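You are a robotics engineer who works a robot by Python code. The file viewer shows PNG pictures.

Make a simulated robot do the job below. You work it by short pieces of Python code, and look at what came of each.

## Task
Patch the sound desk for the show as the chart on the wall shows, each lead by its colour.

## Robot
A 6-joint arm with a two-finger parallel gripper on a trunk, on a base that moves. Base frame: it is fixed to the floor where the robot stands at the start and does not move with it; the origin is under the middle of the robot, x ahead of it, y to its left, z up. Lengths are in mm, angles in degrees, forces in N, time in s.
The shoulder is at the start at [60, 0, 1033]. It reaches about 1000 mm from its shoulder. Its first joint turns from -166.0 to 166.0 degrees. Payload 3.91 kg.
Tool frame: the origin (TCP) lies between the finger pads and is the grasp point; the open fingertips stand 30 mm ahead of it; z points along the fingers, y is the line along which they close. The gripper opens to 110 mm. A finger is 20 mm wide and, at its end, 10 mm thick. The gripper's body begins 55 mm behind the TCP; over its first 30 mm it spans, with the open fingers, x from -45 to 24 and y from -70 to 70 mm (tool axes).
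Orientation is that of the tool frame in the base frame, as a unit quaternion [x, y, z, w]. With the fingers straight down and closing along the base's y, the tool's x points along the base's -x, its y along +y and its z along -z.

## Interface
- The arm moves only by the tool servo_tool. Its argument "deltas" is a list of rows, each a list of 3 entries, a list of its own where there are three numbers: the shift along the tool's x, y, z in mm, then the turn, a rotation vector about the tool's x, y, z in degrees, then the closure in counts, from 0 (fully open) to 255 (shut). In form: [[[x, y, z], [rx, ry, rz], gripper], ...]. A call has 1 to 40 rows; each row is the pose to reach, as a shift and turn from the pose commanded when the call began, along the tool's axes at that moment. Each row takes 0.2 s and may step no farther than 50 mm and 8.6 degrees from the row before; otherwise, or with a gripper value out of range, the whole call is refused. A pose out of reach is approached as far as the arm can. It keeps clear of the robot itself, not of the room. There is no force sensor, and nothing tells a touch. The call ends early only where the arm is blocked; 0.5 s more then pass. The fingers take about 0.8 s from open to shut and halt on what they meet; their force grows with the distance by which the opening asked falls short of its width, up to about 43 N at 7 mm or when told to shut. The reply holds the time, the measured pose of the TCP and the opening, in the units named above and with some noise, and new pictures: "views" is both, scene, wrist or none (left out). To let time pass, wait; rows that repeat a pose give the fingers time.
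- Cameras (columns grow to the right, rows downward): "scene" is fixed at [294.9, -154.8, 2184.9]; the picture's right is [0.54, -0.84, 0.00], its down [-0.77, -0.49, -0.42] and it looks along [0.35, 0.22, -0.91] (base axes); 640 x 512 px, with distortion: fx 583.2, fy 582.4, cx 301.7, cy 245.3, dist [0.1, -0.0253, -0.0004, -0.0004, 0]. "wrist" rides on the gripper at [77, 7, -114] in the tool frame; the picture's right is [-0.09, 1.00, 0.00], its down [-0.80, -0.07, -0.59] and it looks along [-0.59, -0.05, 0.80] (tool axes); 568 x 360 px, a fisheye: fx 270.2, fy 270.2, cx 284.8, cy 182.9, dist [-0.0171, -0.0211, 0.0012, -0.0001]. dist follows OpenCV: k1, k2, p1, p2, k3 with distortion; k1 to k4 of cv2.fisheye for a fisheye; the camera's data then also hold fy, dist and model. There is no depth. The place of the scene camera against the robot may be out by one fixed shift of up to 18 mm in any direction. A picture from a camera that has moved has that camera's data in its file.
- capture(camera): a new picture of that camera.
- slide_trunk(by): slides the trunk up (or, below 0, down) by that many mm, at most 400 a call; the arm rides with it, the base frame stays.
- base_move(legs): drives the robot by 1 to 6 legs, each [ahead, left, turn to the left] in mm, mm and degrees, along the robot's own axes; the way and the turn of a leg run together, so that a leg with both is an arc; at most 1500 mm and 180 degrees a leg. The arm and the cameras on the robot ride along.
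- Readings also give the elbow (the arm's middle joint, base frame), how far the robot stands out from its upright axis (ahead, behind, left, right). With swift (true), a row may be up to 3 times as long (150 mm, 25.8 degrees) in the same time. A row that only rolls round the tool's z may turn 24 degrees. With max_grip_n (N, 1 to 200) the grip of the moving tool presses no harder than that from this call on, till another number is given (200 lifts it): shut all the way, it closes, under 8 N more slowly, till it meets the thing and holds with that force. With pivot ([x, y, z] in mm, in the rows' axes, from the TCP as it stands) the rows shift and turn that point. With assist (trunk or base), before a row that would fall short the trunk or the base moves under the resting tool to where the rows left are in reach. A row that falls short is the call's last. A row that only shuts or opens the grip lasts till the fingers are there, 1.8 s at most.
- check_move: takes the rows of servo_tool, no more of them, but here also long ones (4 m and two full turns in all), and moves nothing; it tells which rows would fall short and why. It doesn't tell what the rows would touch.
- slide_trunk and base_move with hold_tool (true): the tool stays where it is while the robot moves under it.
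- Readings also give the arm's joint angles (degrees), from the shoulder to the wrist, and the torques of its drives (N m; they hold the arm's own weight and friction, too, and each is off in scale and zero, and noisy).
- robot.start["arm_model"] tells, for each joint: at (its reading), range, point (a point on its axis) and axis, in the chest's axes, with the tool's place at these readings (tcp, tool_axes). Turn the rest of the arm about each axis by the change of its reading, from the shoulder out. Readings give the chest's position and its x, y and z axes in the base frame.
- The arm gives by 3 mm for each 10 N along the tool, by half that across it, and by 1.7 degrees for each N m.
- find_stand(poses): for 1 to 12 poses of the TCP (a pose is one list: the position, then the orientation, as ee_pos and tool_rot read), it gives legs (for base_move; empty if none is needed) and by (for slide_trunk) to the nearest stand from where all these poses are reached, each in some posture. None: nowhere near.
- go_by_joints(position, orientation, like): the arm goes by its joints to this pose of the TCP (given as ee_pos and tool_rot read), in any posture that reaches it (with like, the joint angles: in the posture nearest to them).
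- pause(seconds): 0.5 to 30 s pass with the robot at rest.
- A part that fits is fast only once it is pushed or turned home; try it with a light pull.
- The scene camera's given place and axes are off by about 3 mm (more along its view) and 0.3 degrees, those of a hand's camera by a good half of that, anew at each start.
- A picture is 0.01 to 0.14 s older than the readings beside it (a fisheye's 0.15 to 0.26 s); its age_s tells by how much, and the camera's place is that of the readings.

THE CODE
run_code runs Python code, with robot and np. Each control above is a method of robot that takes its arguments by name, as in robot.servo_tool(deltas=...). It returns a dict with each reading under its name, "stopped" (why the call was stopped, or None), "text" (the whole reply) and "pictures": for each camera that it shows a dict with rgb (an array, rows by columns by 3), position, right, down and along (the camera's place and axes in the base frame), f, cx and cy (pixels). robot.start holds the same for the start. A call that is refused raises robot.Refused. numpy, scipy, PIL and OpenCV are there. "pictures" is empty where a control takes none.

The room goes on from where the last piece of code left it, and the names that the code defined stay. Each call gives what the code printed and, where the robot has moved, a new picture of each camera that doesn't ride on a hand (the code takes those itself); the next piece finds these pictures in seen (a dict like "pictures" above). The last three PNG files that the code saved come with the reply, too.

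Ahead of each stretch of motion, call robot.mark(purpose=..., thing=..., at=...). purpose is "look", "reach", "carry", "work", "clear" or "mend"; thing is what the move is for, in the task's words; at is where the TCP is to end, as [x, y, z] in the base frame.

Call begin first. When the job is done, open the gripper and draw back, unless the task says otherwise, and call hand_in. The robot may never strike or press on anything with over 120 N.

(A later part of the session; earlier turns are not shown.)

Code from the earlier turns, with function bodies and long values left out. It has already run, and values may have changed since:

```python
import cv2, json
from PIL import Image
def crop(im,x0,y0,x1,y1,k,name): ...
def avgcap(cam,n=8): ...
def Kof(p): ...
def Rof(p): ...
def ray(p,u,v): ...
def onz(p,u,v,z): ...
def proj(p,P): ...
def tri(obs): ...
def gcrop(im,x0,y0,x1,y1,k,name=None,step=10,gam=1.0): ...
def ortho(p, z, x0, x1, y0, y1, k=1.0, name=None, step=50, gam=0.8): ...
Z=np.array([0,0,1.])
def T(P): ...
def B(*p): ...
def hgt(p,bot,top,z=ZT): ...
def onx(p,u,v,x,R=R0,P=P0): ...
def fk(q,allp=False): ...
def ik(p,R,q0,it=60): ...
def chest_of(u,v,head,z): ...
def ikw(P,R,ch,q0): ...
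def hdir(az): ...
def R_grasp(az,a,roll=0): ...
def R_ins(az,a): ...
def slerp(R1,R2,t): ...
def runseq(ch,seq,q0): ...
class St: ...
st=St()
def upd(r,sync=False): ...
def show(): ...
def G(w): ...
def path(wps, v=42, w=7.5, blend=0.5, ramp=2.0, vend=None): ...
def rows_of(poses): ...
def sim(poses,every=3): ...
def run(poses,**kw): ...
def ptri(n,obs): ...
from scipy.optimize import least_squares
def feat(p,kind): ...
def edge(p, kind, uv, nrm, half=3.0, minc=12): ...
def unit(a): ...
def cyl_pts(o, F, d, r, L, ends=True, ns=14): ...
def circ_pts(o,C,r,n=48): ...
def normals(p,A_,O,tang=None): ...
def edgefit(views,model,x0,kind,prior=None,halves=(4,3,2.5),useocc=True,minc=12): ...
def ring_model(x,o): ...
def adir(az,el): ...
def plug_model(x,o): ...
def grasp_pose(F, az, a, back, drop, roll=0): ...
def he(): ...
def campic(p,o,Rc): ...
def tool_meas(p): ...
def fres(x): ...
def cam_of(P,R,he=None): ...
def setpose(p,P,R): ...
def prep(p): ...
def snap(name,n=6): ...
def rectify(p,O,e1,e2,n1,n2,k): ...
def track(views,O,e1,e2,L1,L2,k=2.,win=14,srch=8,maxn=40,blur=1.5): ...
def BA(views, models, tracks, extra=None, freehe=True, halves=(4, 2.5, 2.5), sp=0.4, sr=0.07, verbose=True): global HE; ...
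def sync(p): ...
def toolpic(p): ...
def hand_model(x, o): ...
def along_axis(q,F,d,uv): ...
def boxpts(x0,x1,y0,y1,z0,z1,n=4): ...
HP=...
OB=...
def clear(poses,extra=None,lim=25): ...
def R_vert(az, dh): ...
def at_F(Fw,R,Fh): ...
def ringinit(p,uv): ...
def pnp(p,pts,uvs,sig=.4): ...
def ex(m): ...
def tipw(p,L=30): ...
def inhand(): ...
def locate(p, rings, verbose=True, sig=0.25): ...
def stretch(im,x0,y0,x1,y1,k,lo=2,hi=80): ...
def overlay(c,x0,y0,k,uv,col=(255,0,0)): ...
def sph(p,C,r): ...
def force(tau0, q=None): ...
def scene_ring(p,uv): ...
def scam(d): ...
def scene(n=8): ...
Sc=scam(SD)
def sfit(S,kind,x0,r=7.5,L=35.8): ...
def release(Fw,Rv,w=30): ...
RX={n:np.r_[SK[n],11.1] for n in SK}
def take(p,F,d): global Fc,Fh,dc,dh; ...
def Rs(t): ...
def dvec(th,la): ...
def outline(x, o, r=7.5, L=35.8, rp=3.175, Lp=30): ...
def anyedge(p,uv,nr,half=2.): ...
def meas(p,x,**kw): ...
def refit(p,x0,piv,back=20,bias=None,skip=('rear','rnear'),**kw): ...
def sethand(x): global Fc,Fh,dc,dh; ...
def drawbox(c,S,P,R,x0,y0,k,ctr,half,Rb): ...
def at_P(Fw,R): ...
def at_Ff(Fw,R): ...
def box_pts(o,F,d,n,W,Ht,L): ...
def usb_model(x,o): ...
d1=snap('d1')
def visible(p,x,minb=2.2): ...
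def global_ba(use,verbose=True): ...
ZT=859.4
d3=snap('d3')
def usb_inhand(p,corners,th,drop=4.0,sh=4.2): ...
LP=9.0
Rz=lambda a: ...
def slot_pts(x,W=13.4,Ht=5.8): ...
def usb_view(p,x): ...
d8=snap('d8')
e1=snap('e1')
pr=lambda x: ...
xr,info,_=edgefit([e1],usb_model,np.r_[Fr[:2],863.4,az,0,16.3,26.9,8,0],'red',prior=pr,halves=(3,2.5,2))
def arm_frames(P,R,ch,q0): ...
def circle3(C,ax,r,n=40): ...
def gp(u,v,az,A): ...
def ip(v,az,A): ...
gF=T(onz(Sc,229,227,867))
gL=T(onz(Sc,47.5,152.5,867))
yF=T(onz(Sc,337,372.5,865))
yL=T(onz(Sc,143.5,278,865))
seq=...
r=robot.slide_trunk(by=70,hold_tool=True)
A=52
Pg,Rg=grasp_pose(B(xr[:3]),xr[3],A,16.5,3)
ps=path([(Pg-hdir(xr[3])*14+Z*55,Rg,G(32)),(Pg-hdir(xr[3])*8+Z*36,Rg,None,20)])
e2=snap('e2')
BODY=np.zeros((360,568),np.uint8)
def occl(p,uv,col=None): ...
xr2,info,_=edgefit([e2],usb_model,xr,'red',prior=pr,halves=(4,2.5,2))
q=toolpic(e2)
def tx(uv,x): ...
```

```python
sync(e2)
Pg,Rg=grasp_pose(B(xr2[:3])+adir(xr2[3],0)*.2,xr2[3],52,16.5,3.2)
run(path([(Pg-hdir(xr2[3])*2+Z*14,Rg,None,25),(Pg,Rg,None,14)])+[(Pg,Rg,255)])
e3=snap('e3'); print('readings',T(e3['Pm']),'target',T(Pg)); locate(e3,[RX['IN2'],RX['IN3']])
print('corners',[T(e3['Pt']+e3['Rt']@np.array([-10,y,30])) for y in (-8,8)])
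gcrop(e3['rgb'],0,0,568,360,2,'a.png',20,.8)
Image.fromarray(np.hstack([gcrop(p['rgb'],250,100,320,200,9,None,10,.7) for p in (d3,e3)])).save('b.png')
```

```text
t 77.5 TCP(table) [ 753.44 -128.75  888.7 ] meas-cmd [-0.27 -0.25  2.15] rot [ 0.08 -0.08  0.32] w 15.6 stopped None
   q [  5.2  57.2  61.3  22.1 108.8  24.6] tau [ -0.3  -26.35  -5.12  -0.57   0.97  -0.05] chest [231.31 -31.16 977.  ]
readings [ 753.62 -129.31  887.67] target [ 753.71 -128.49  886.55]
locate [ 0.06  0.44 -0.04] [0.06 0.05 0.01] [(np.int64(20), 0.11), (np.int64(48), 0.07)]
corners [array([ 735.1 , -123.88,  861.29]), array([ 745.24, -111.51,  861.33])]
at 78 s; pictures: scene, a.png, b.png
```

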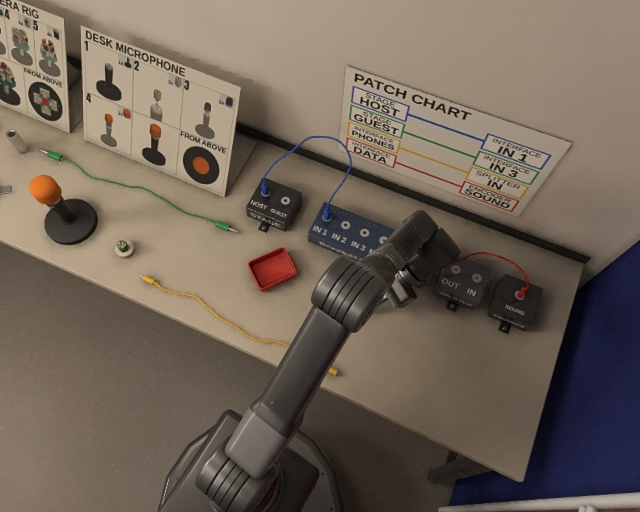

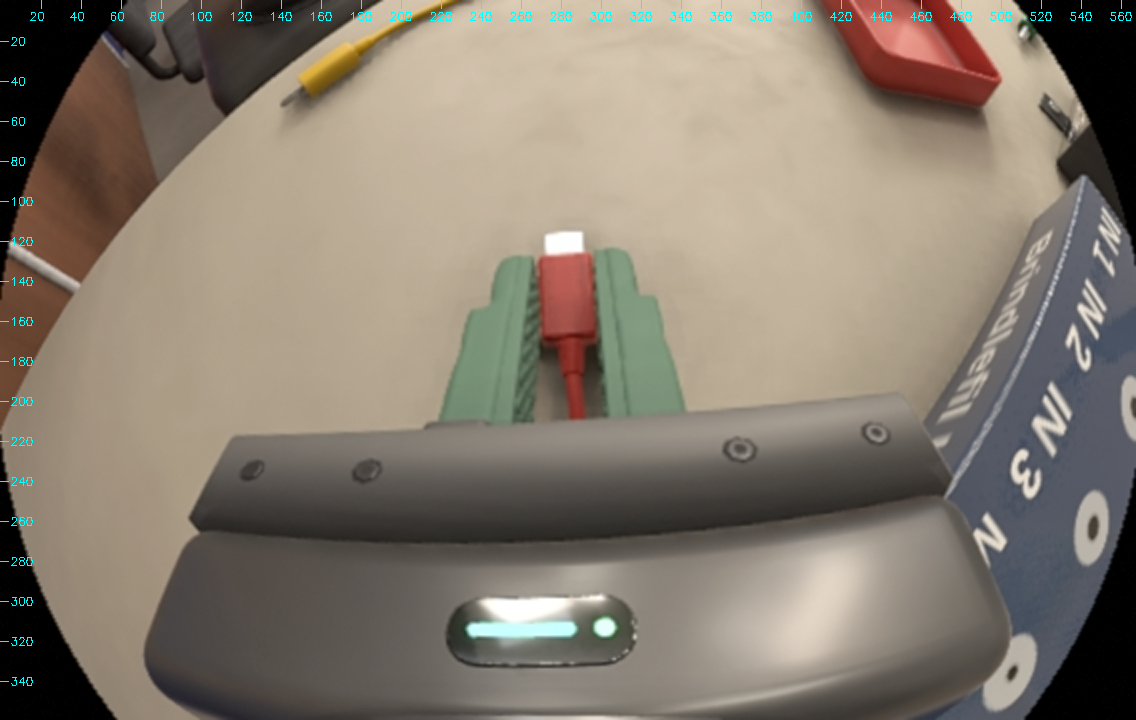

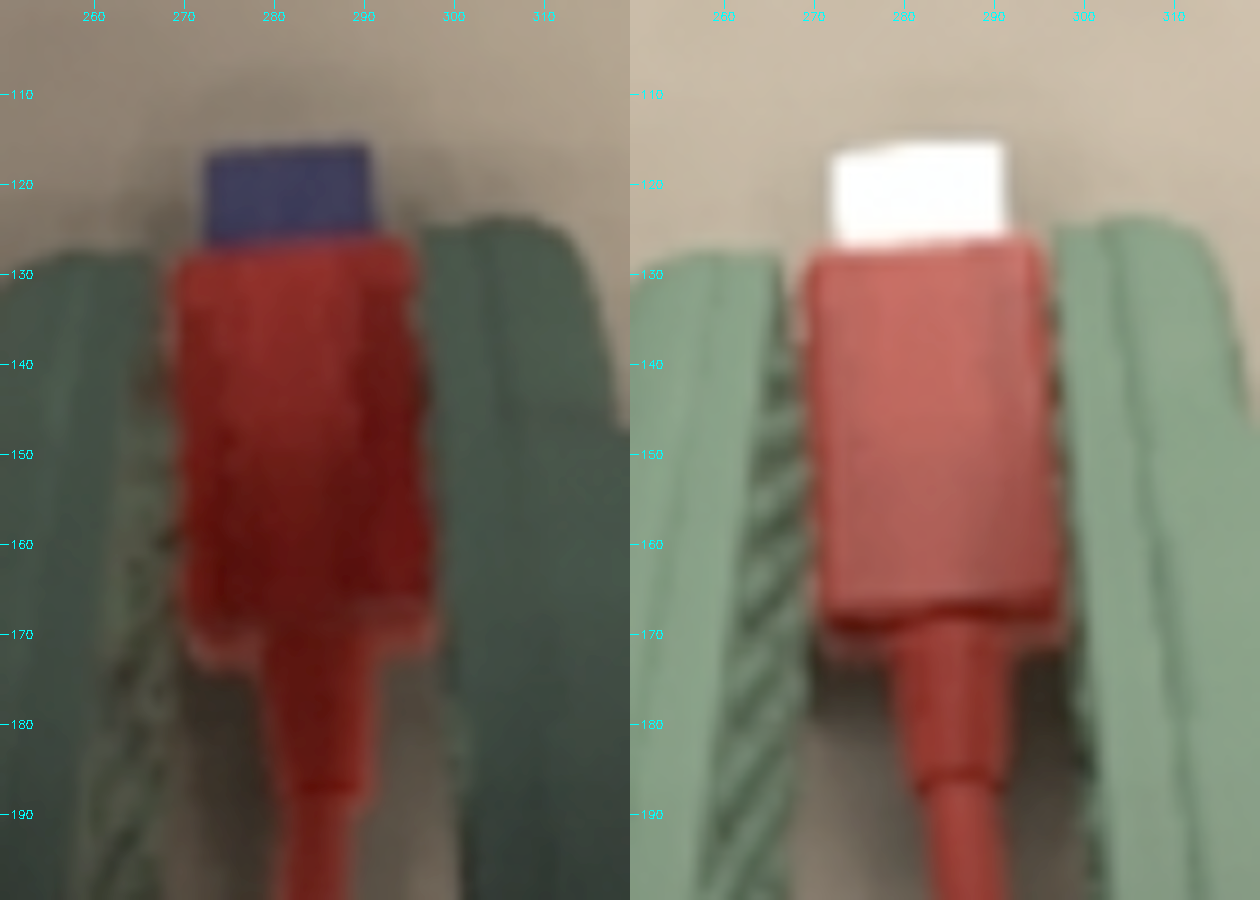

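```python
th=np.degrees(np.arctan2((e3['Rt'].T@Z)[0],-(e3['Rt'].T@Z)[2])); print('tilt',th)
tipH,dh,nh=usb_inhand(e3,((272.1,116.4),(291.0,115.2)),th,drop=2.7,sh=4.5); Fh=tipH-dh*LP; sethand(np.r_[Fh,th,0]); print(tipH,Fh)
sync(e3); H=RX['DATA'][:3]; Rv=R_vert(-90.34,dh); Rg=st.Rc.copy()
def Rs(t): return slerp(Rg,Rv,t)
ps=path([(at_F((727,-110,915),Rs(.04),Fh),Rs(.04),None,30),(at_F((795,-170,972),Rs(.5),Fh),Rs(.5)),(at_F((885,-210,950),Rs(.96),Fh),Rs(.96)),(at_F(H+[0,0,LP+6],Rv,Fh),Rv,None,18)])
sim(ps); plugp=np.array([tipH,Fh,Fh-dh*26]); clear(ps,plugp)
q,W,f,a6=arm_frames(*ps[-1][:2],st.ch,st.q); print(T(W),T(W+a6*95),T(f))
robot.mark(purpose='carry',thing='red lead, plug to interface DATA',at=at_F(H,Rv,Fh).round().tolist())
run(ps)
e4=snap('e4'); print('readings tip',tipw(e4,LP)); locate(e4,[RX[n] for n in ('DATA','PHONES','OUT','IN') if visible(e4,RX[n],1.5)])
print('tip',tipw(e4,LP),'socket',H)
gcrop(e4['rgb'],0,0,568,360,2,'a.png',20,.8)
Image.fromarray(np.hstack([gcrop(p['rgb'],250,90,320,200,9,None,10,.7) for p in (e3,e4)])).save('b.png')
Image.fromarray(usb_view(e4,RX['DATA'])).save('c.png')
```

```text
tilt 52.110835082633464
shell width 11.9056057063629
[ 7.51  0.12 48.11] [ 1.99  0.12 41.01]
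   0 [ 753. -129.  895.] [  5.  56.  61.  22. 109.  25.] e0.0
   3 [ 761. -138.  953.] [  5.  48.  62.  19. 107.  33.] e0.0
   6 [ 786. -158.  985.] [ 3. 43. 63. 10. 97. 46.] e0.0
   9 [ 815. -173. 1002.] [-1. 40. 65. -3. 86. 62.] e0.0
   12 [ 850. -182.  997.] [ -6.  41.  68. -19.  76.  82.] e0.0
   15 [ 886. -187.  981.] [ -9.  46.  69. -36.  71. 103.] e0.0
   18 [ 904. -184.  954.] [-10.  50.  68. -41.  70. 110.] e0.0
clear {('body', 'iface'): (9.7, 0), ('back', 'iface'): (19.7, 0), ('fing', 'table'): (8.8, 0), ('plug', 'table'): (11.3, 0), ('plug', 'iface'): (6.6, 18), ('fing', 'iface'): (19.3, 18)}
[ 904.9   -58.49 1115.97] [ 872.27   11.99 1061.27] [ 0.88  0.04 -0.47]
t 81.7 TCP(table) [ 902.19 -184.84  954.1 ] meas-cmd [-1.94 -0.48 -0.06] rot [-0.28 -0.17  0.03] w 15.6 stopped None
   q [-10.3  49.8  68.4 -41.2  69.8 110.7] tau [  0.26 -25.36  -6.77  -1.22   0.37  -0.09] chest [231.67 -30.7  978.2 ]
readings tip (array([ 902.49, -208.75,  912.08]), array([ 0., -0., -1.]))
locate [-0.31  1.65  0.7 ] [-0.29  0.03 -0.05] [(np.int64(48), 0.07), (np.int64(48), 0.06)]
tip (array([ 902.14, -207.31,  912.91]), array([ 0.  , -0.01, -1.  ])) socket [ 904.11 -207.98  905.58]
at 82 s; pictures: scene, a.png, b.png, c.png
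```

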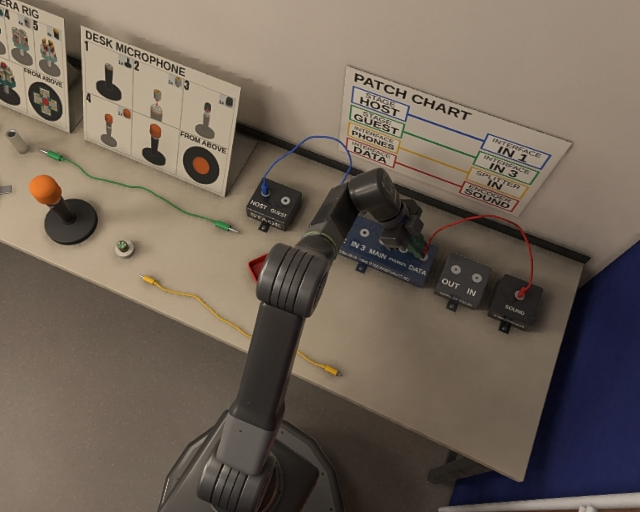

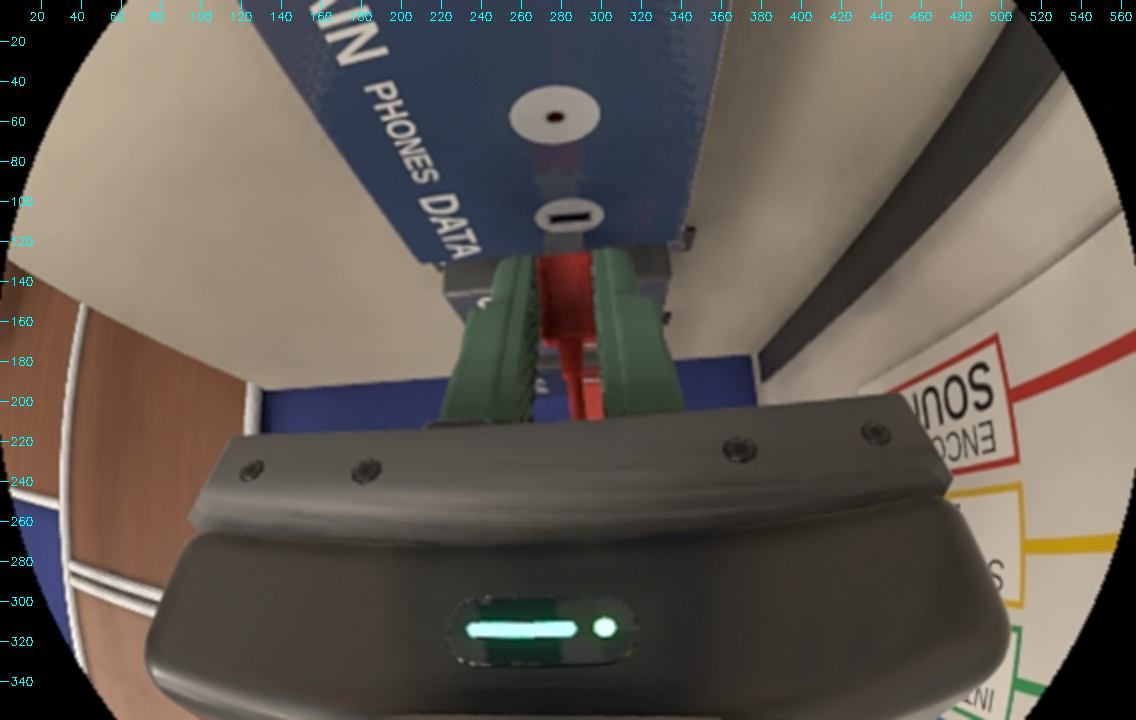

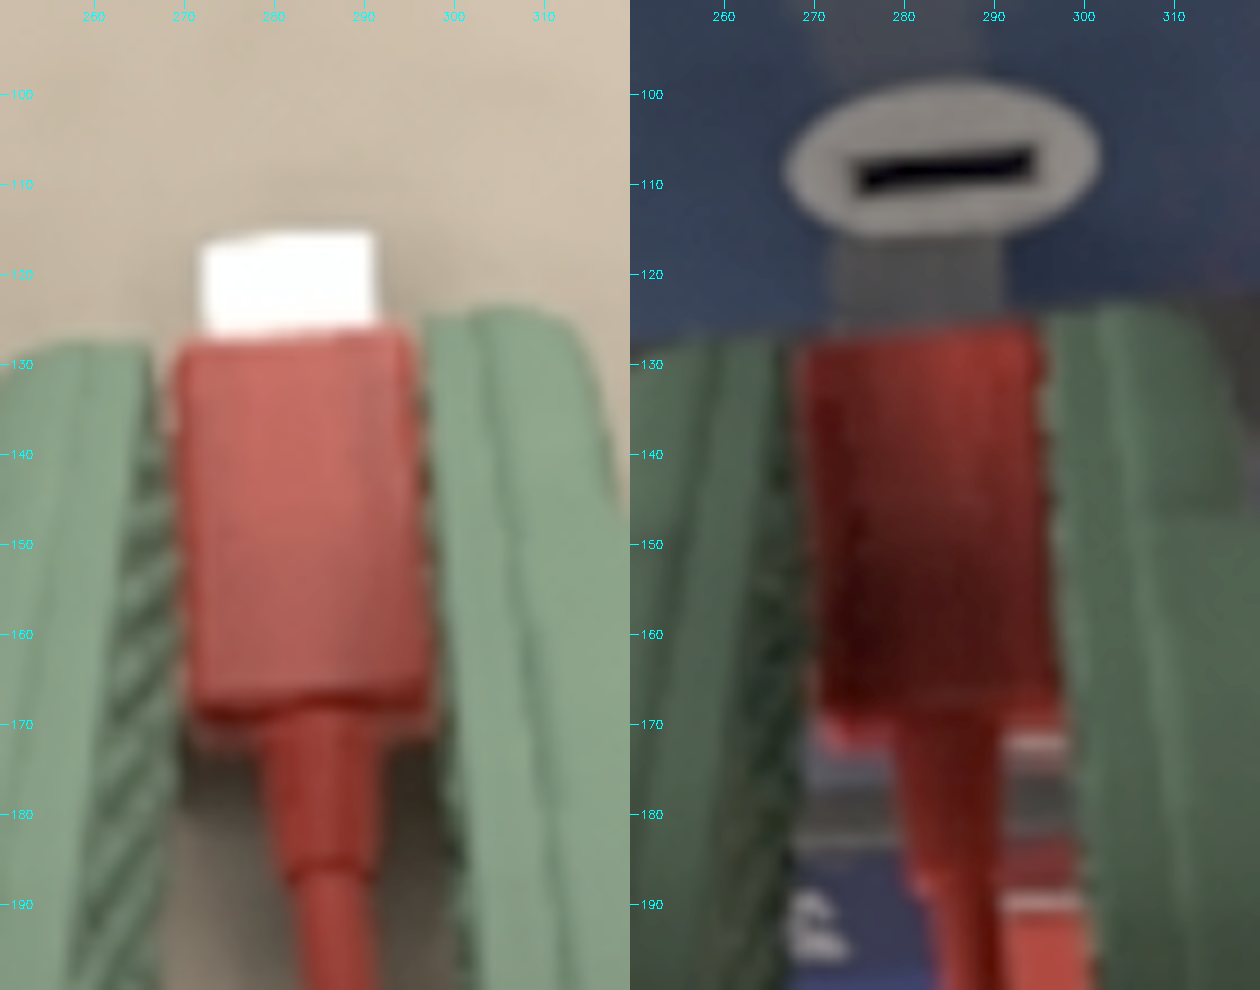

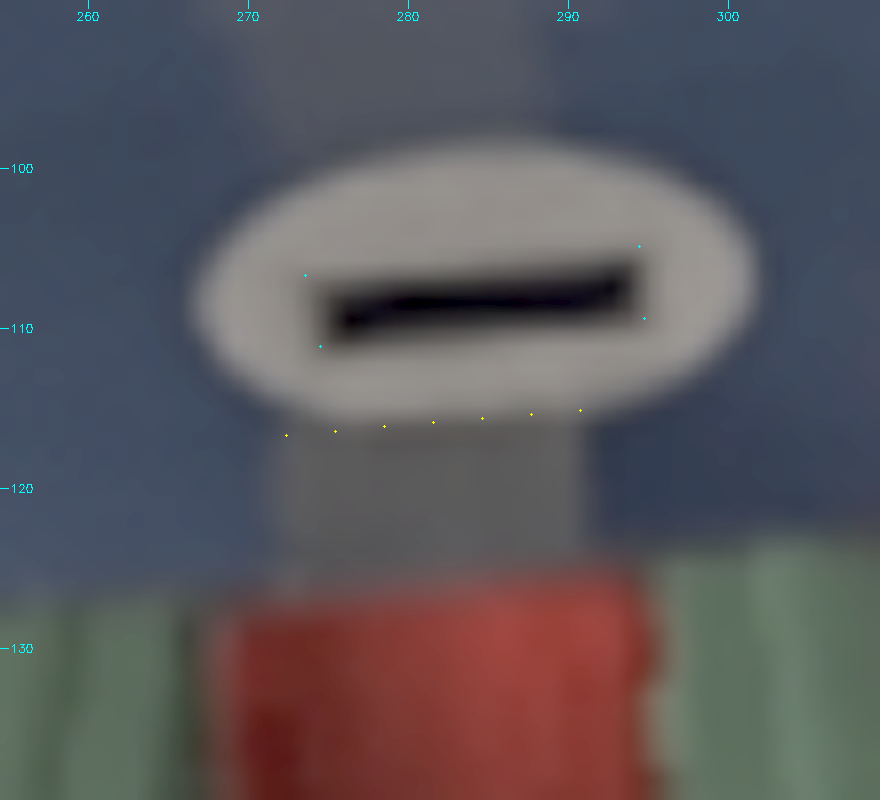

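```python
sync(e4); tau0=st.tau.copy(); H2=H+[0,-.4,0]
robot.mark(purpose='work',thing='red plug, push into interface DATA',at=at_F(H,Rv,Fh).round().tolist())
run([(at_F(H2+[0,0,LP+dz],Rv,Fh),Rv,255) for dz in (4,1.5,-1,-3.5)]); print(force(tau0))
e5=snap('e5'); print('readings tip',tipw(e5,LP)); locate(e5,[RX['DATA'],RX['PHONES']])
print('tip',tipw(e5,LP),'socket',H)
Image.fromarray(np.hstack([usb_view(p,RX['DATA']) for p in (e4,e5)])).save('a.png')
```

```text
t 82.7 TCP(table) [ 904.11 -185.6   946.1 ] meas-cmd [-0.02 -0.83  1.44] rot [-0.16  0.07  0.02] w 15.6 stopped None
   q [-10.1  50.7  68.1 -41.   69.3 110.7] tau [ -0.3  -21.6   -4.61  -0.41   0.02  -0.01] chest [231.19 -30.54 978.4 ]
[ 0.41 -0.95  6.2 ]
readings tip (array([ 903.99, -209.54,  904.21]), array([-0., -0., -1.]))
locate [0.08 1.01 0.44] [-0.11 -0.01  0.1 ] [(np.int64(42), 0.09), (np.int64(48), 0.06)]
tip (array([ 904.12, -208.62,  904.7 ]), array([-0., -0., -1.])) socket [ 904.11 -207.98  905.58]
at 83 s; pictures: scene, a.png
```

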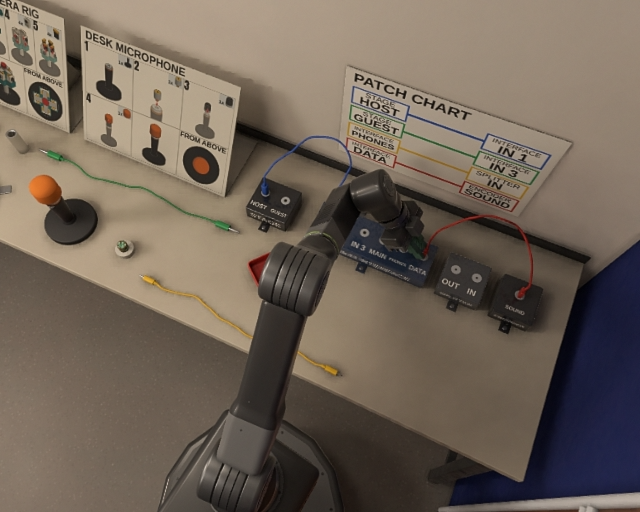

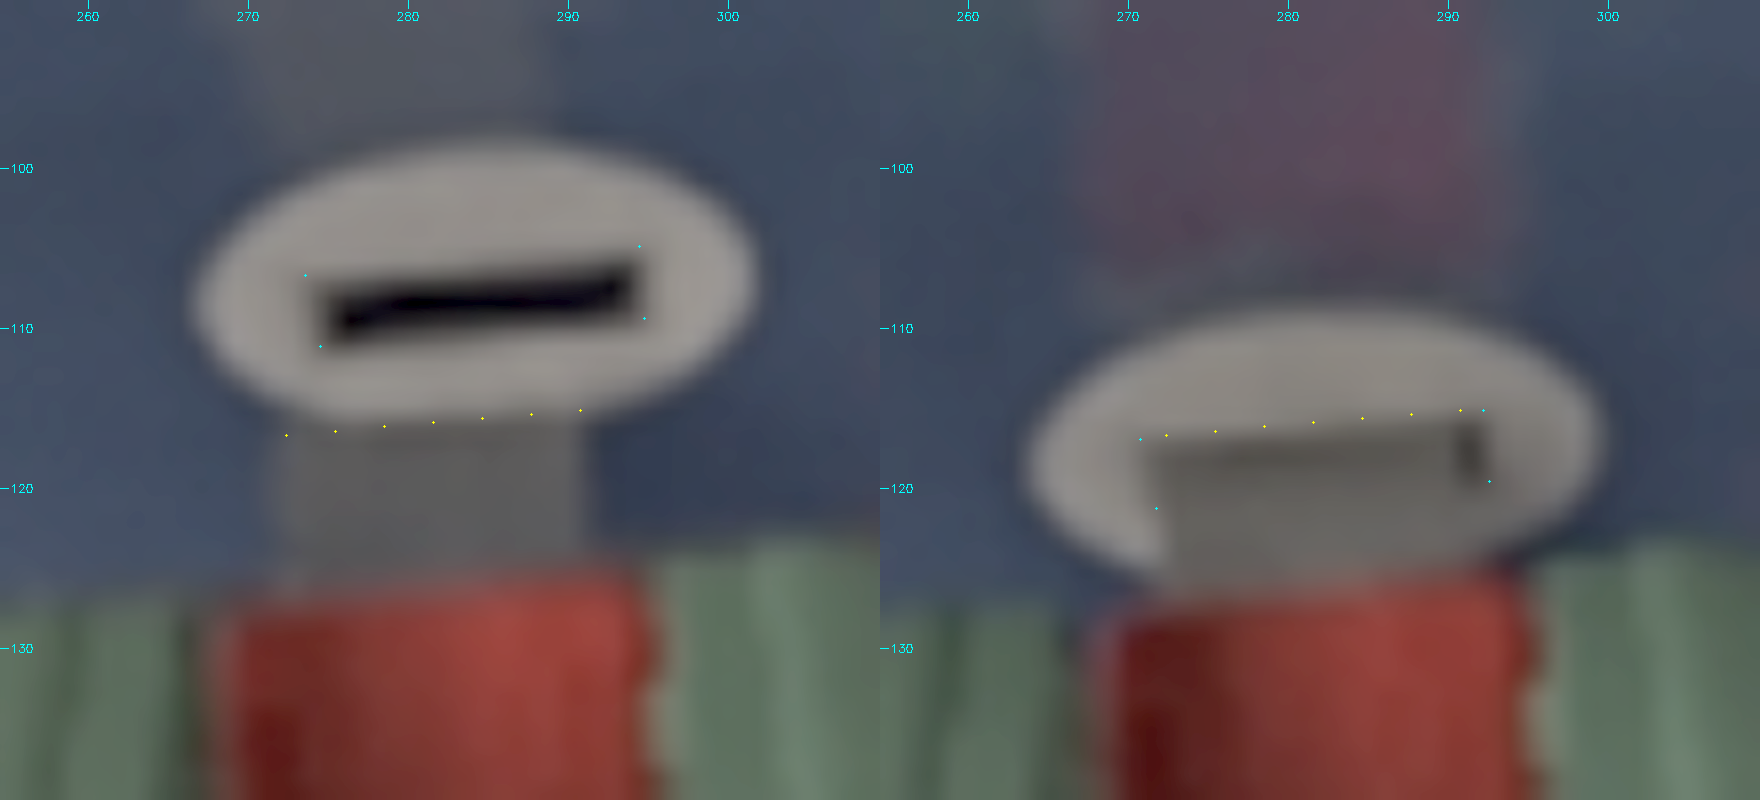

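```python
H2=H+[.1,-.7,0]
run([(at_F(H2+[0,0,dz],Rv,Fh),Rv,255) for dz in (3.5,1,-2,-5,-7.5,-9)]); print(force(tau0))
e6=snap('e6'); locate(e6,[RX['DATA'],RX['PHONES']]); print('front',tipw(e6,0),'socket',H)
Image.fromarray(np.hstack([gcrop(p['rgb'],250,100,320,200,9,None,10,.6) for p in (d8,e6)])).save('a.png')
```

```text
t 84.1 TCP(table) [ 904.37 -185.13  939.1 ] meas-cmd [ 0.14 -0.06  8.94] rot [-0.77 -0.32 -0.  ] w 15.6 stopped None
   q [-10.2  51.5  68.5 -42.1  68.6 112.2] tau [  0.52 -10.65   0.64   2.59  -1.13  -0.04] chest [229.45 -30.01 978.2 ]
[-0.3   0.42 24.42]
locate [ 0.07  1.08 -0.9 ] [-0.07  0.01  0.06] [(np.int64(17), 0.04), (np.int64(48), 0.07)]
front (array([ 904.61, -208.34,  906.47]), array([ 0.01, -0.01, -1.  ])) socket [ 904.11 -207.98  905.58]
at 84 s; pictures: scene, a.png
```

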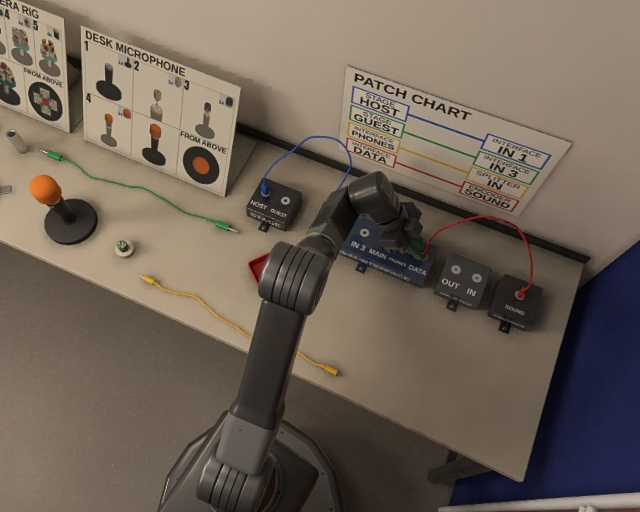

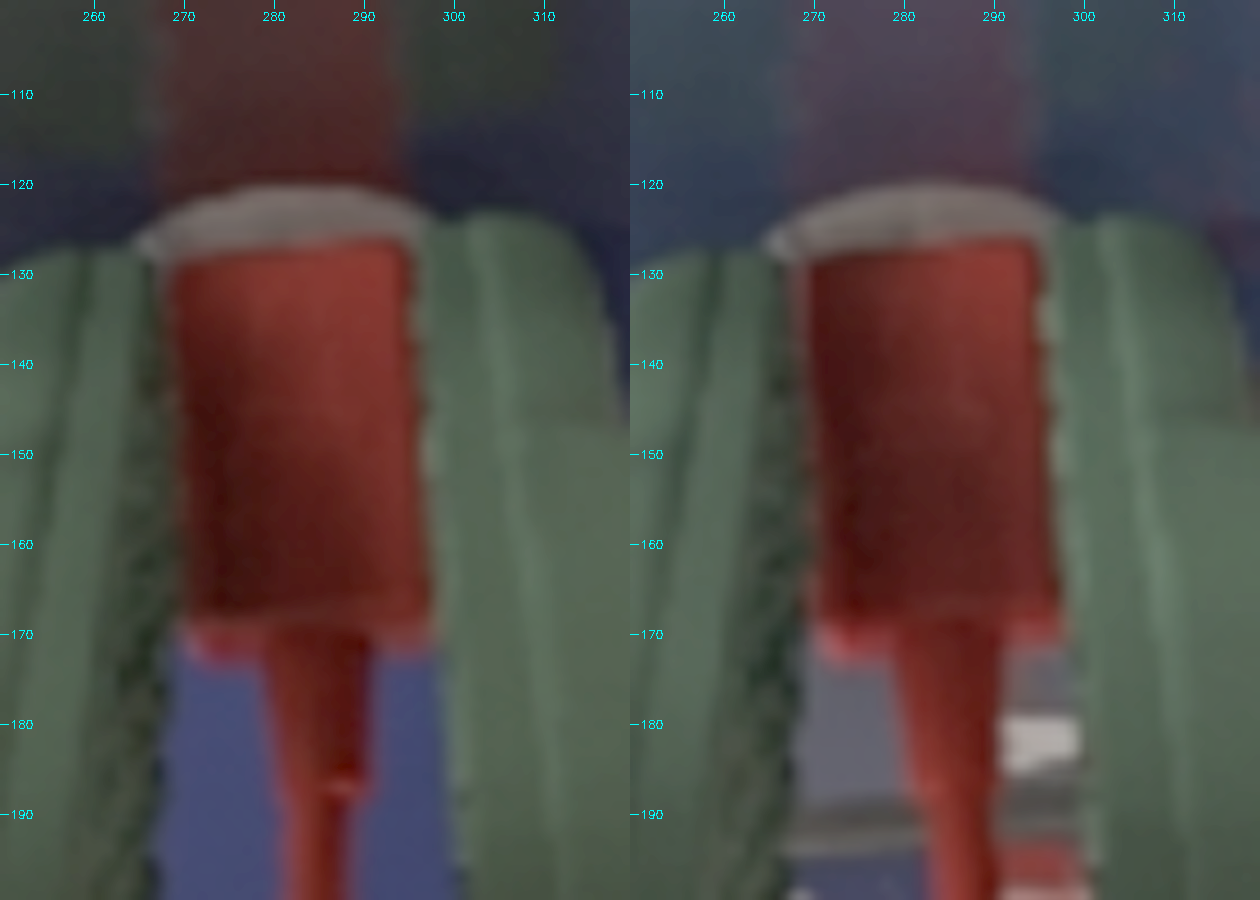

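```python
run([(at_F(H2+[0,0,dz],Rv,Fh),Rv,255) for dz in (-2.5,3.2)]); print(force(tau0))
e7=snap('e7')
Image.fromarray(np.hstack([gcrop(p['rgb'],250,100,320,200,9,None,10,.6) for p in (e6,e7)])).save('a.png')
S8=scene()
xg,info=sfit(S8,'green',np.r_[gF,-90,0,7.5,35.8]); print(xg,info)
print('sign foot',T(onz(S8,225,196,ZT)),T(onz(S8,84,139,ZT)),'top',[T(onz(S8,240,87,z)) for z in (1100,1130,1160)])
OB['data plug']=(894,914,-216,-200,905,950); OB['blue arch']=(915,1010,0,215,985,1160); OB['red arch']=(915,1050,-450,-205,960,1130); OB['sign']=(872,1060,310,740,860,1140)
def clear_arm(poses,lim=30):
    best={}; q=st.q.copy()
    for i,ps in enumerate(poses):
        q,W,f,a6=arm_frames(ps[0],ps[1],st.ch,q)
        pts=np.concatenate([circle3(W+a6*o,a6,r,12) for o,r in ((-38,35),(35,38),(95,27))]+[circle3(W+a6*65-f*t,f,38,10) for t in (60,120)]+[circle3(W-f*t,f,45,10) for t in (180,260)])
        Wp=T(pts)
        for on,b in OB.items():
            lo=np.array(b[0::2]); hi=np.array(b[1::2]); dd=np.maximum(lo-Wp,Wp-hi); d=(np.linalg.norm(np.maximum(dd,0),axis=1)+np.minimum(dd.max(1),0)).min()
            if d<lim and d<best.get(on,(999,))[0]: best[on]=(round(float(d),1),i)
    print('arm clear',best)
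A=45
Pg,Rg=grasp_pose(B(xg[:3]),xg[3],A,20,6.5)
rel=release(H2+[0,0,.9],Rv,28)
_sv=(st.Pc,st.Rc,st.g); st.Pc,st.Rc,st.g=rel[-1]
R0_=st.Rc.copy()
def Rroll(t,sg=-1): return slerp(R0_,Rg@Rz(180),t)@Rz(sg*180*t)
print(T(Rroll(.5)[:,0]))
ps=path([(st.Pc+B(-12,12,42),Rroll(.01),None,25),(B(790,-130,1010),Rroll(.22),G(32)),(B(755,60,1010),Rroll(.62)),(Pg+B(-12,12,65),Rroll(.98)),(Pg+B(0,8,40),Rg,None,20)])
st.Pc,st.Rc,st.g=_sv
sim(ps); clear(ps[2:]+[(Pg,Rg)]); clear_arm(ps+[(Pg,Rg)])
```

```text
t 85.0 TCP(table) [ 904.85 -186.1   940.  ] meas-cmd [ 0.62 -1.04 -2.36] rot [ 0.17 -0.07  0.15] w 15.6 stopped None
   q [-10.   51.   68.5 -41.   68.6 111.1] tau [  1.25 -26.32  -5.83  -1.35   0.8   -0.06] chest [231.27 -29.94 977.9 ]
[ 3.43  0.77 -1.61]
[795.37 259.93 867.2  -89.8    0.     7.71  34.88] [(38, 0.09)]
sign foot [876.67 313.19 859.4 ] [875.76 735.31 859.4 ] top [array([1037.49,  323.6 , 1100.  ]), array([1016.3 ,  309.41, 1130.  ]), array([ 995.1 ,  295.23, 1160.  ])]
[-1.  0. -0.]
   0 [ 903. -183.  946.] [-10.  50.  69. -41.  69. 111.] e0.0
   3 [ 869. -163.  988.] [-13.  44.  74. -40.  72. 101.] e0.0
   6 [ 814. -136. 1003.] [-16.  37.  84. -41.  72.  84.] e0.0
   9 [ 783.  -90. 1010.] [-22.  33.  88. -40.  75.  67.] e0.0
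   12 [ 772.  -33. 1010.] [-30.  34.  88. -38.  80.  50.] e0.0
   15 [ 762.   27. 1009.] [-37.  35.  86. -36.  84.  33.] e0.0
   18 [ 761.   97. 1000.] [-44.  40.  80. -33.  89.  15.] e0.0
   21 [769. 178. 983.] [-50.  47.  70. -31.  95.  -4.] e0.0
   24 [778. 262. 964.] [-55.  56.  55. -29. 103. -25.] e0.0
   27 [793. 303. 933.] [-56.  63.  46. -29. 105. -40.] e0.0
   28 [795. 302. 929.] [-56.  64.  46. -29. 105. -40.] e0.0
clear {('cam', 'blue arch'): (18.5, 0), ('wrist', 'blue arch'): (4.5, 0), ('fing', 'data plug'): (12.1, 0), ('fing', 'red arch'): (9.1, 0), ('body', 'sign'): (16.8, 26), ('back', 'sign'): (16.9, 27), ('fing', 'table'): (1.2, 27)}
arm clear {'blue arch': (5.3, 1), 'sign': (26.0, 28)}
at 85 s; pictures: scene, a.png
```

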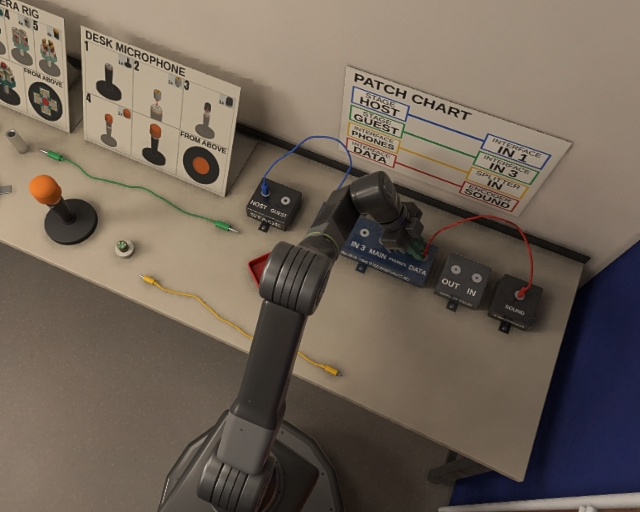

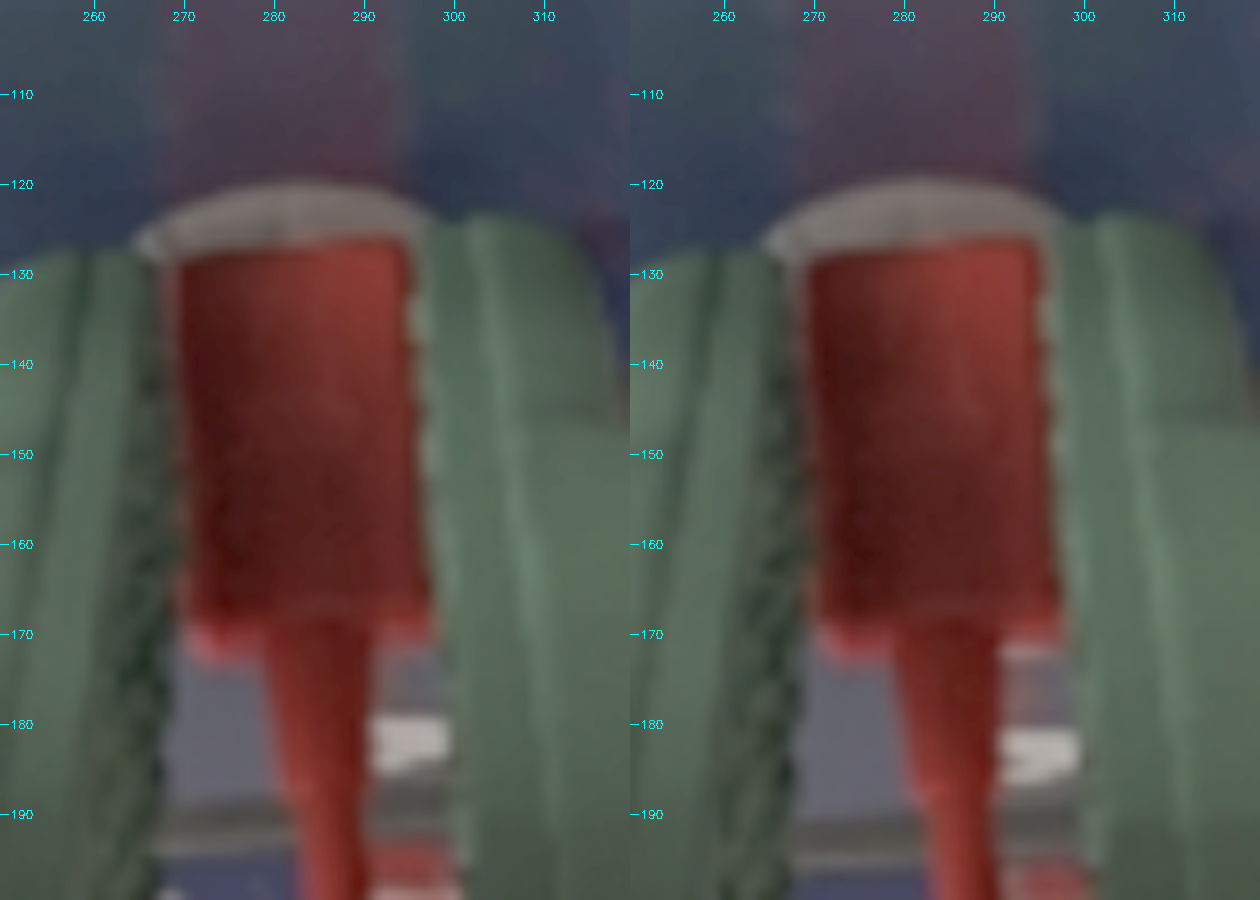

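```python
_sv=(st.Pc,st.Rc,st.g); st.Pc,st.Rc,st.g=rel[-1]
ps=path([(st.Pc+B(0,18,18),R0_,None,15),(st.Pc+B(-70,24,52),Rroll(.08),None,35),(B(775,-90,1010),Rroll(.3),G(32)),(B(755,80,1005),Rroll(.66)),(Pg+B(-12,8,65),Rroll(.98)),(Pg+B(0,6,40),Rg,None,20)])
st.Pc,st.Rc,st.g=_sv
print([T(p[0]-rel[-1][0]).round(0) for p in ps[:5]]); clear(ps[2:]); clear_arm(ps)
robot.mark(purpose='clear',thing='red plug in interface DATA',at=ps[4][0].round().tolist())
run(rel+ps[:5])
robot.mark(purpose='reach',thing='green lead, right plug',at=Pg.round().tolist())
run(ps[5:])
g1=snap('g1'); gcrop(g1['rgb'],0,0,568,360,2,'a.png',20,.8)
def rings_in(p,skip=()): return [RX[n] for n in RX if n not in skip and visible(p,RX[n])]
DONE=['HOST','IN1','SOUND','DATA']
locate(g1,rings_in(g1,DONE))
def pfit(vs,kind,x0,r=7.5): return edgefit(vs,plug_model,x0,kind,prior=lambda x:[(x[2]-ZT-r)*10,x[4]*3],halves=(4,2.5,2),useocc=False)[:2]
xg1,info=pfit([g1],'green',xg); print(xg1,info)
```

```text
[array([0., 3., 3.]), array([-0., 11., 11.]), array([-12.,  18.,  23.]), array([-41.,  22.,  38.]), array([-66.,  28.,  49.])]
clear {('cam', 'blue arch'): (11.4, 0), ('wrist', 'blue arch'): (-10.1, 0), ('fing', 'data plug'): (6.8, 0), ('fing', 'red arch'): (19.5, 0), ('body', 'sign'): (16.8, 26), ('back', 'sign'): (16.9, 26)}
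arm clear {'blue arch': (1.1, 1), 'sign': (26.0, 28)}
t 87.0 TCP(table) [ 839.4  -156.91  987.4 ] meas-cmd [ 1.01  0.59 -2.  ] rot [ 0.18  0.02 -0.02] w 27.3 stopped None
   q [-13.5  40.5  79.7 -40.8  70.4  99.1] tau [  0.31 -21.85  -6.37  -1.33   0.49  -0.07] chest [231.61 -29.68 977.4 ]
t 92.8 TCP(table) [798.52 297.92 928.6 ] meas-cmd [ 3.27 -2.16 -0.38] rot [-0.08  0.32 -0.37] w 31.5 stopped None
   q [-55.5  63.8  45.5 -29.1 105.3 -40.8] tau [  0.06 -29.64  -6.41  -1.36   0.72  -0.03] chest [230.59 -27.43 977.9 ]
locate [ 1.9   1.41 -0.17] [0.03 0.01 0.07] [(np.int64(48), 0.05)]
[795.21 258.29 866.9  -89.81  -0.     7.12  35.9 ] [(40, 0.08)]
at 93 s; pictures: scene, a.png
```

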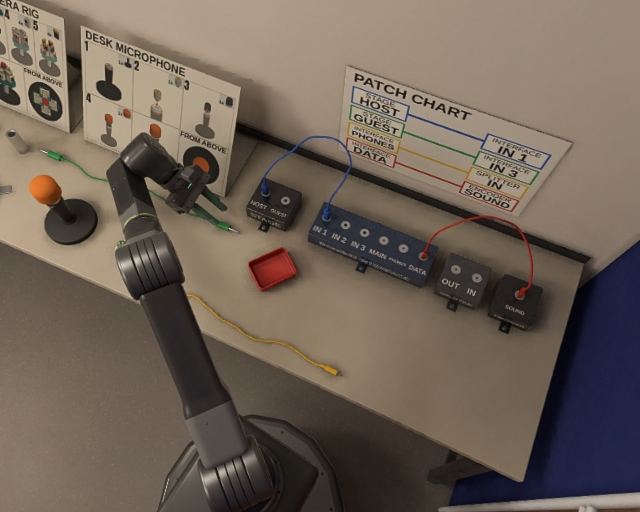

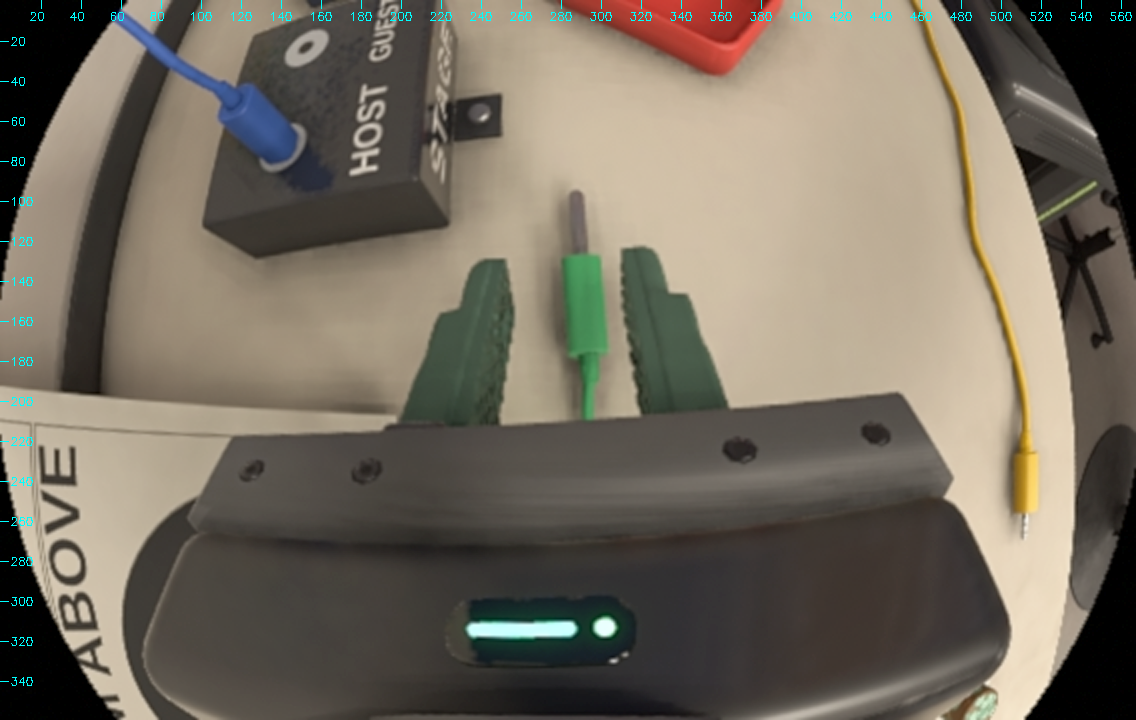

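```python
sync(g1)
Pg,Rg=grasp_pose(B(xg1[:3]),xg1[3],A,20,6.6)
run(path([(Pg-hdir(xg1[3])*2+Z*14,Rg,None,25),(Pg,Rg,None,14)])+[(Pg,Rg,255),(Pg,Rg,255)])
g2=snap('g2'); print('readings',T(g2['Pm']),'target',T(Pg)); locate(g2,rings_in(g2,DONE) or [RX['GUEST']]); print(T(g2['Pt']))
print('corners',[T(g2['Pt']+g2['Rt']@np.array([-10,y,30])) for y in (-8,8)])
take(g2,B(xg1[:3]),adir(xg1[3],0))
def pin_view(p,x,box=(255,65,310,210),k=8,**kw):
    c=gcrop(p['rgb'],*box,k,None,10,.7); q=toolpic(p); overlay(c,box[0],box[1],k,proj(q,outline(x,q['position'],**kw)[0]),(255,0,0)); return c
xg_h=np.r_[Fh,np.degrees(np.arctan2(dh[2],dh[0])),np.degrees(np.arcsin(dh[1]))]
Image.fromarray(pin_view(g2,xg_h)).save('b.png')
gcrop(g2['rgb'],0,0,568,360,2,'a.png',20,.8)
uv,nr,e,lab=meas(g2,xg_h); print({l:round(float(np.nanmedian(e[lab==l,0])),2) for l in dict.fromkeys(lab.tolist())})
```

```text
t 95.0 TCP(table) [792.92 291.4  889.2 ] meas-cmd [-2.18 -1.03  0.62] rot [-0.02  0.07  0.1 ] w 13.6 stopped None
   q [-55.5  64.9  50.1 -28.9  99.9 -38.2] tau [ -0.17 -29.41  -6.18  -1.34   0.83  -0.04] chest [230.61 -27.33 977.9 ]
readings [792.08 291.85 889.3 ] target [795.1  292.43 888.58]
locate [1.81 0.28 0.35] [-0.01  0.    0.05] [(np.int64(28), 0.06)]
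[793.89 292.13 889.65]
corners [array([801.95, 278.03, 861.36]), array([785.95, 277.93, 861.38])]
in hand [ 7.84 -1.14 40.02] [0.71 0.   0.71] 45.01934644140812 range 165.5377450514569
code76:13: RuntimeWarning: All-NaN slice encountered
  uv,nr,e,lab=meas(g2,xg_h); print({l:round(float(np.nanmedian(e[lab==l,0])),2) for l in dict.fromkeys(lab.tolist())})
{'bf1': 0.96, 'p1': nan, 'bf-1': -0.17, 'p-1': -0.26, 'tip': 0.05, 'front': 0.07, 'rear': 0.5, 'fnear': -0.52, 'rnear': 0.86}
at 95 s; pictures: scene, b.png, a.png
```

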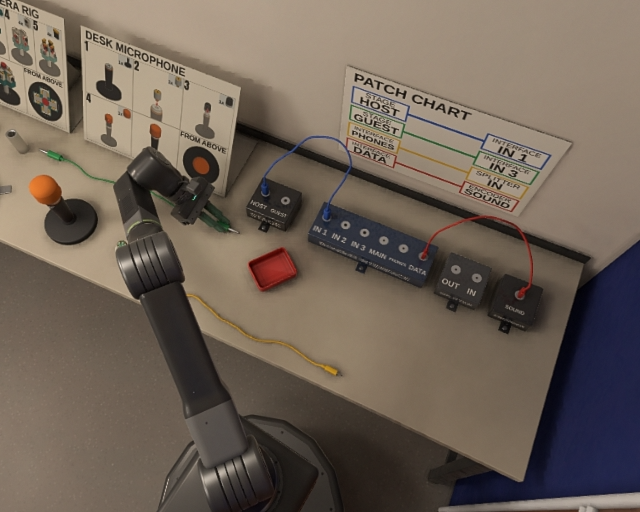

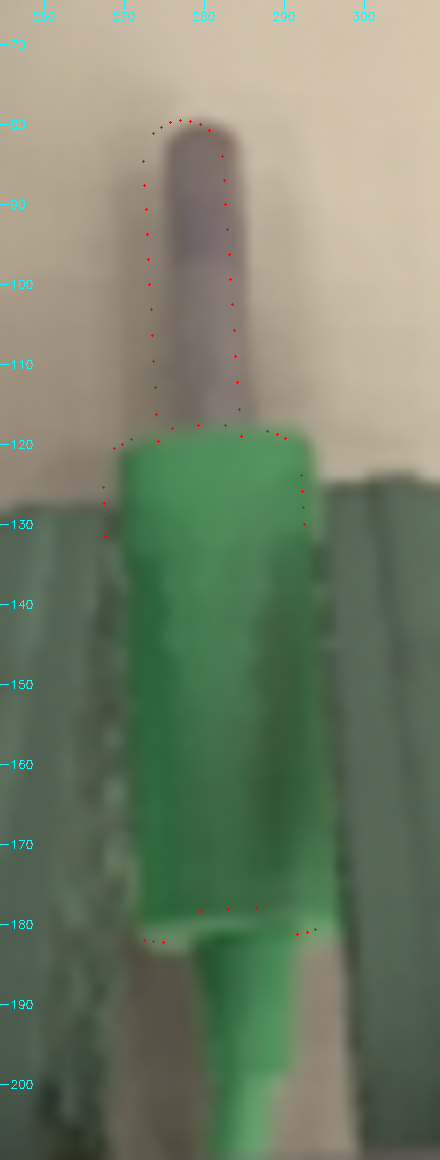

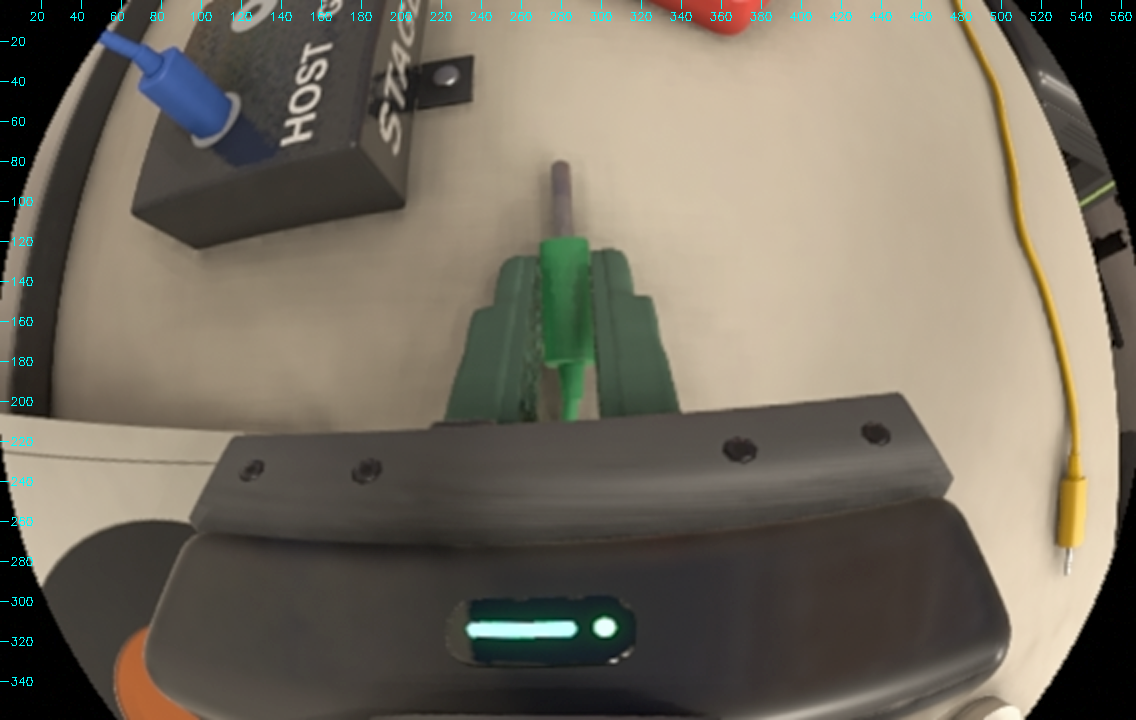

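```python
x0=xg_h.copy(); x0[1]=.2; piv=x0[:3]-dvec(x0[3],0)*20
def refit(p,x0,piv,back=20,bias=None,skip=('rear','rnear'),th=None,**kw):
    q=toolpic(p); x=np.array(x0,float)
    for it in range(3):
        uv,nr,e,lab=meas(p,x,**kw); ok=~np.isnan(e[:,0])&(e[:,1]>8)&~np.isin(lab,skip); bi=np.array([(bias or {}).get(l,0) for l in lab]); tg=uv+(np.nan_to_num(e[:,0])-bi)[:,None]*nr
        def f(x):
            d=dvec(x[3],x[4]); c=np.array(x[:3])-d*back-piv
            return np.r_[((proj(q,outline(x,q['position'],**kw)[0])-tg)*nr).sum(1)[ok]/.3,c[1]/.5,(c@d)/.7,(c@np.cross(d,[0,1,0]))/(.5 if th is None else .05),0 if th is None else (x[3]-th)/.05]
        so=least_squares(f,x,loss='soft_l1'); x=so.x
    uv,nr,e,lab=meas(p,x,**kw)
    print('fit',x,'sd',np.sqrt(np.diag(np.linalg.inv(so.jac.T@so.jac))),{l:round(float(np.nanmedian(e[lab==l,0])),2) for l in dict.fromkeys(lab.tolist()) if not np.isnan(e[lab==l,0]).all()}); return x
xg_h=refit(g2,x0,piv,th=x0[3],skip=('p1',)); sethand(xg_h); piv=Fh-dh*20
sync(g2); H=RX['IN3'][:3]; dv=unit(dh*[1,0,1]); Rv=R_vert(22,dv); Rg=st.Rc.copy()
def Rs(t): return slerp(Rg,Rv,t)
ps=path([(at_F((795,250,915),Rs(.03),Fh),Rs(.03),None,30),(at_F((795,120,965),Rs(.42),Fh),Rs(.42)),(at_F((845,-45,965),Rs(.93),Fh),Rs(.93)),(at_F(H+[0,0,37],Rv,Fh),Rv,None,25)])
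sim(ps,2); plugp=np.array([Fh+dh*t for t in (30,0,-35)]); clear(ps,plugp); clear_arm(ps)
```

```text
fit [ 7.59  0.16 39.74 45.01  0.73] sd [0.05 0.08 0.07 0.05 0.24] {'bf1': 0.08, 'p1': -0.1, 'bf-1': 0.17, 'p-1': 0.01, 'tip': 0.05, 'front': 0.5, 'rear': 0.93, 'fnear': -0.08, 'rnear': 0.39}
   0 [794. 291. 897.] [-55.  64.  50. -29. 100. -38.] e0.0
   2 [795. 274. 940.] [-54.  59.  53. -28.  99. -37.] e0.0
   4 [794. 226. 963.] [-50.  49.  63. -24.  88. -30.] e0.0
   6 [794. 177. 983.] [-44.  40.  73. -20.  77. -25.] e0.0
   8 [797. 127. 996.] [-38.  33.  80. -17.  65. -23.] e0.0
   10 [ 803.   78. 1001.] [-31.  28.  86. -11.  53. -22.] e0.0
   12 [ 812.   29. 1001.] [-22.  25.  91.  -2.  41. -26.] e0.0
   14 [ 821.  -19. 1001.] [-13.  24.  92.  14.  33. -37.] e0.0
   16 [843. -54. 994.] [ -6.  26.  90.  32.  29. -51.] e0.0
   18 [879. -65. 978.] [ -3.  31.  86.  42.  28. -58.] e0.0
   19 [884. -67. 976.] [ -3.  32.  85.  43.  28. -59.] e0.0
clear {('body', 'sign'): (15.4, 3), ('back', 'sign'): (15.5, 3), ('fing', 'table'): (8.8, 0), ('plug', 'table'): (14.1, 0), ('plug', 'iface'): (7.6, 19)}
arm clear {'sign': (26.9, 1)}
at 95 s; pictures: none, as the robot has not moved
```

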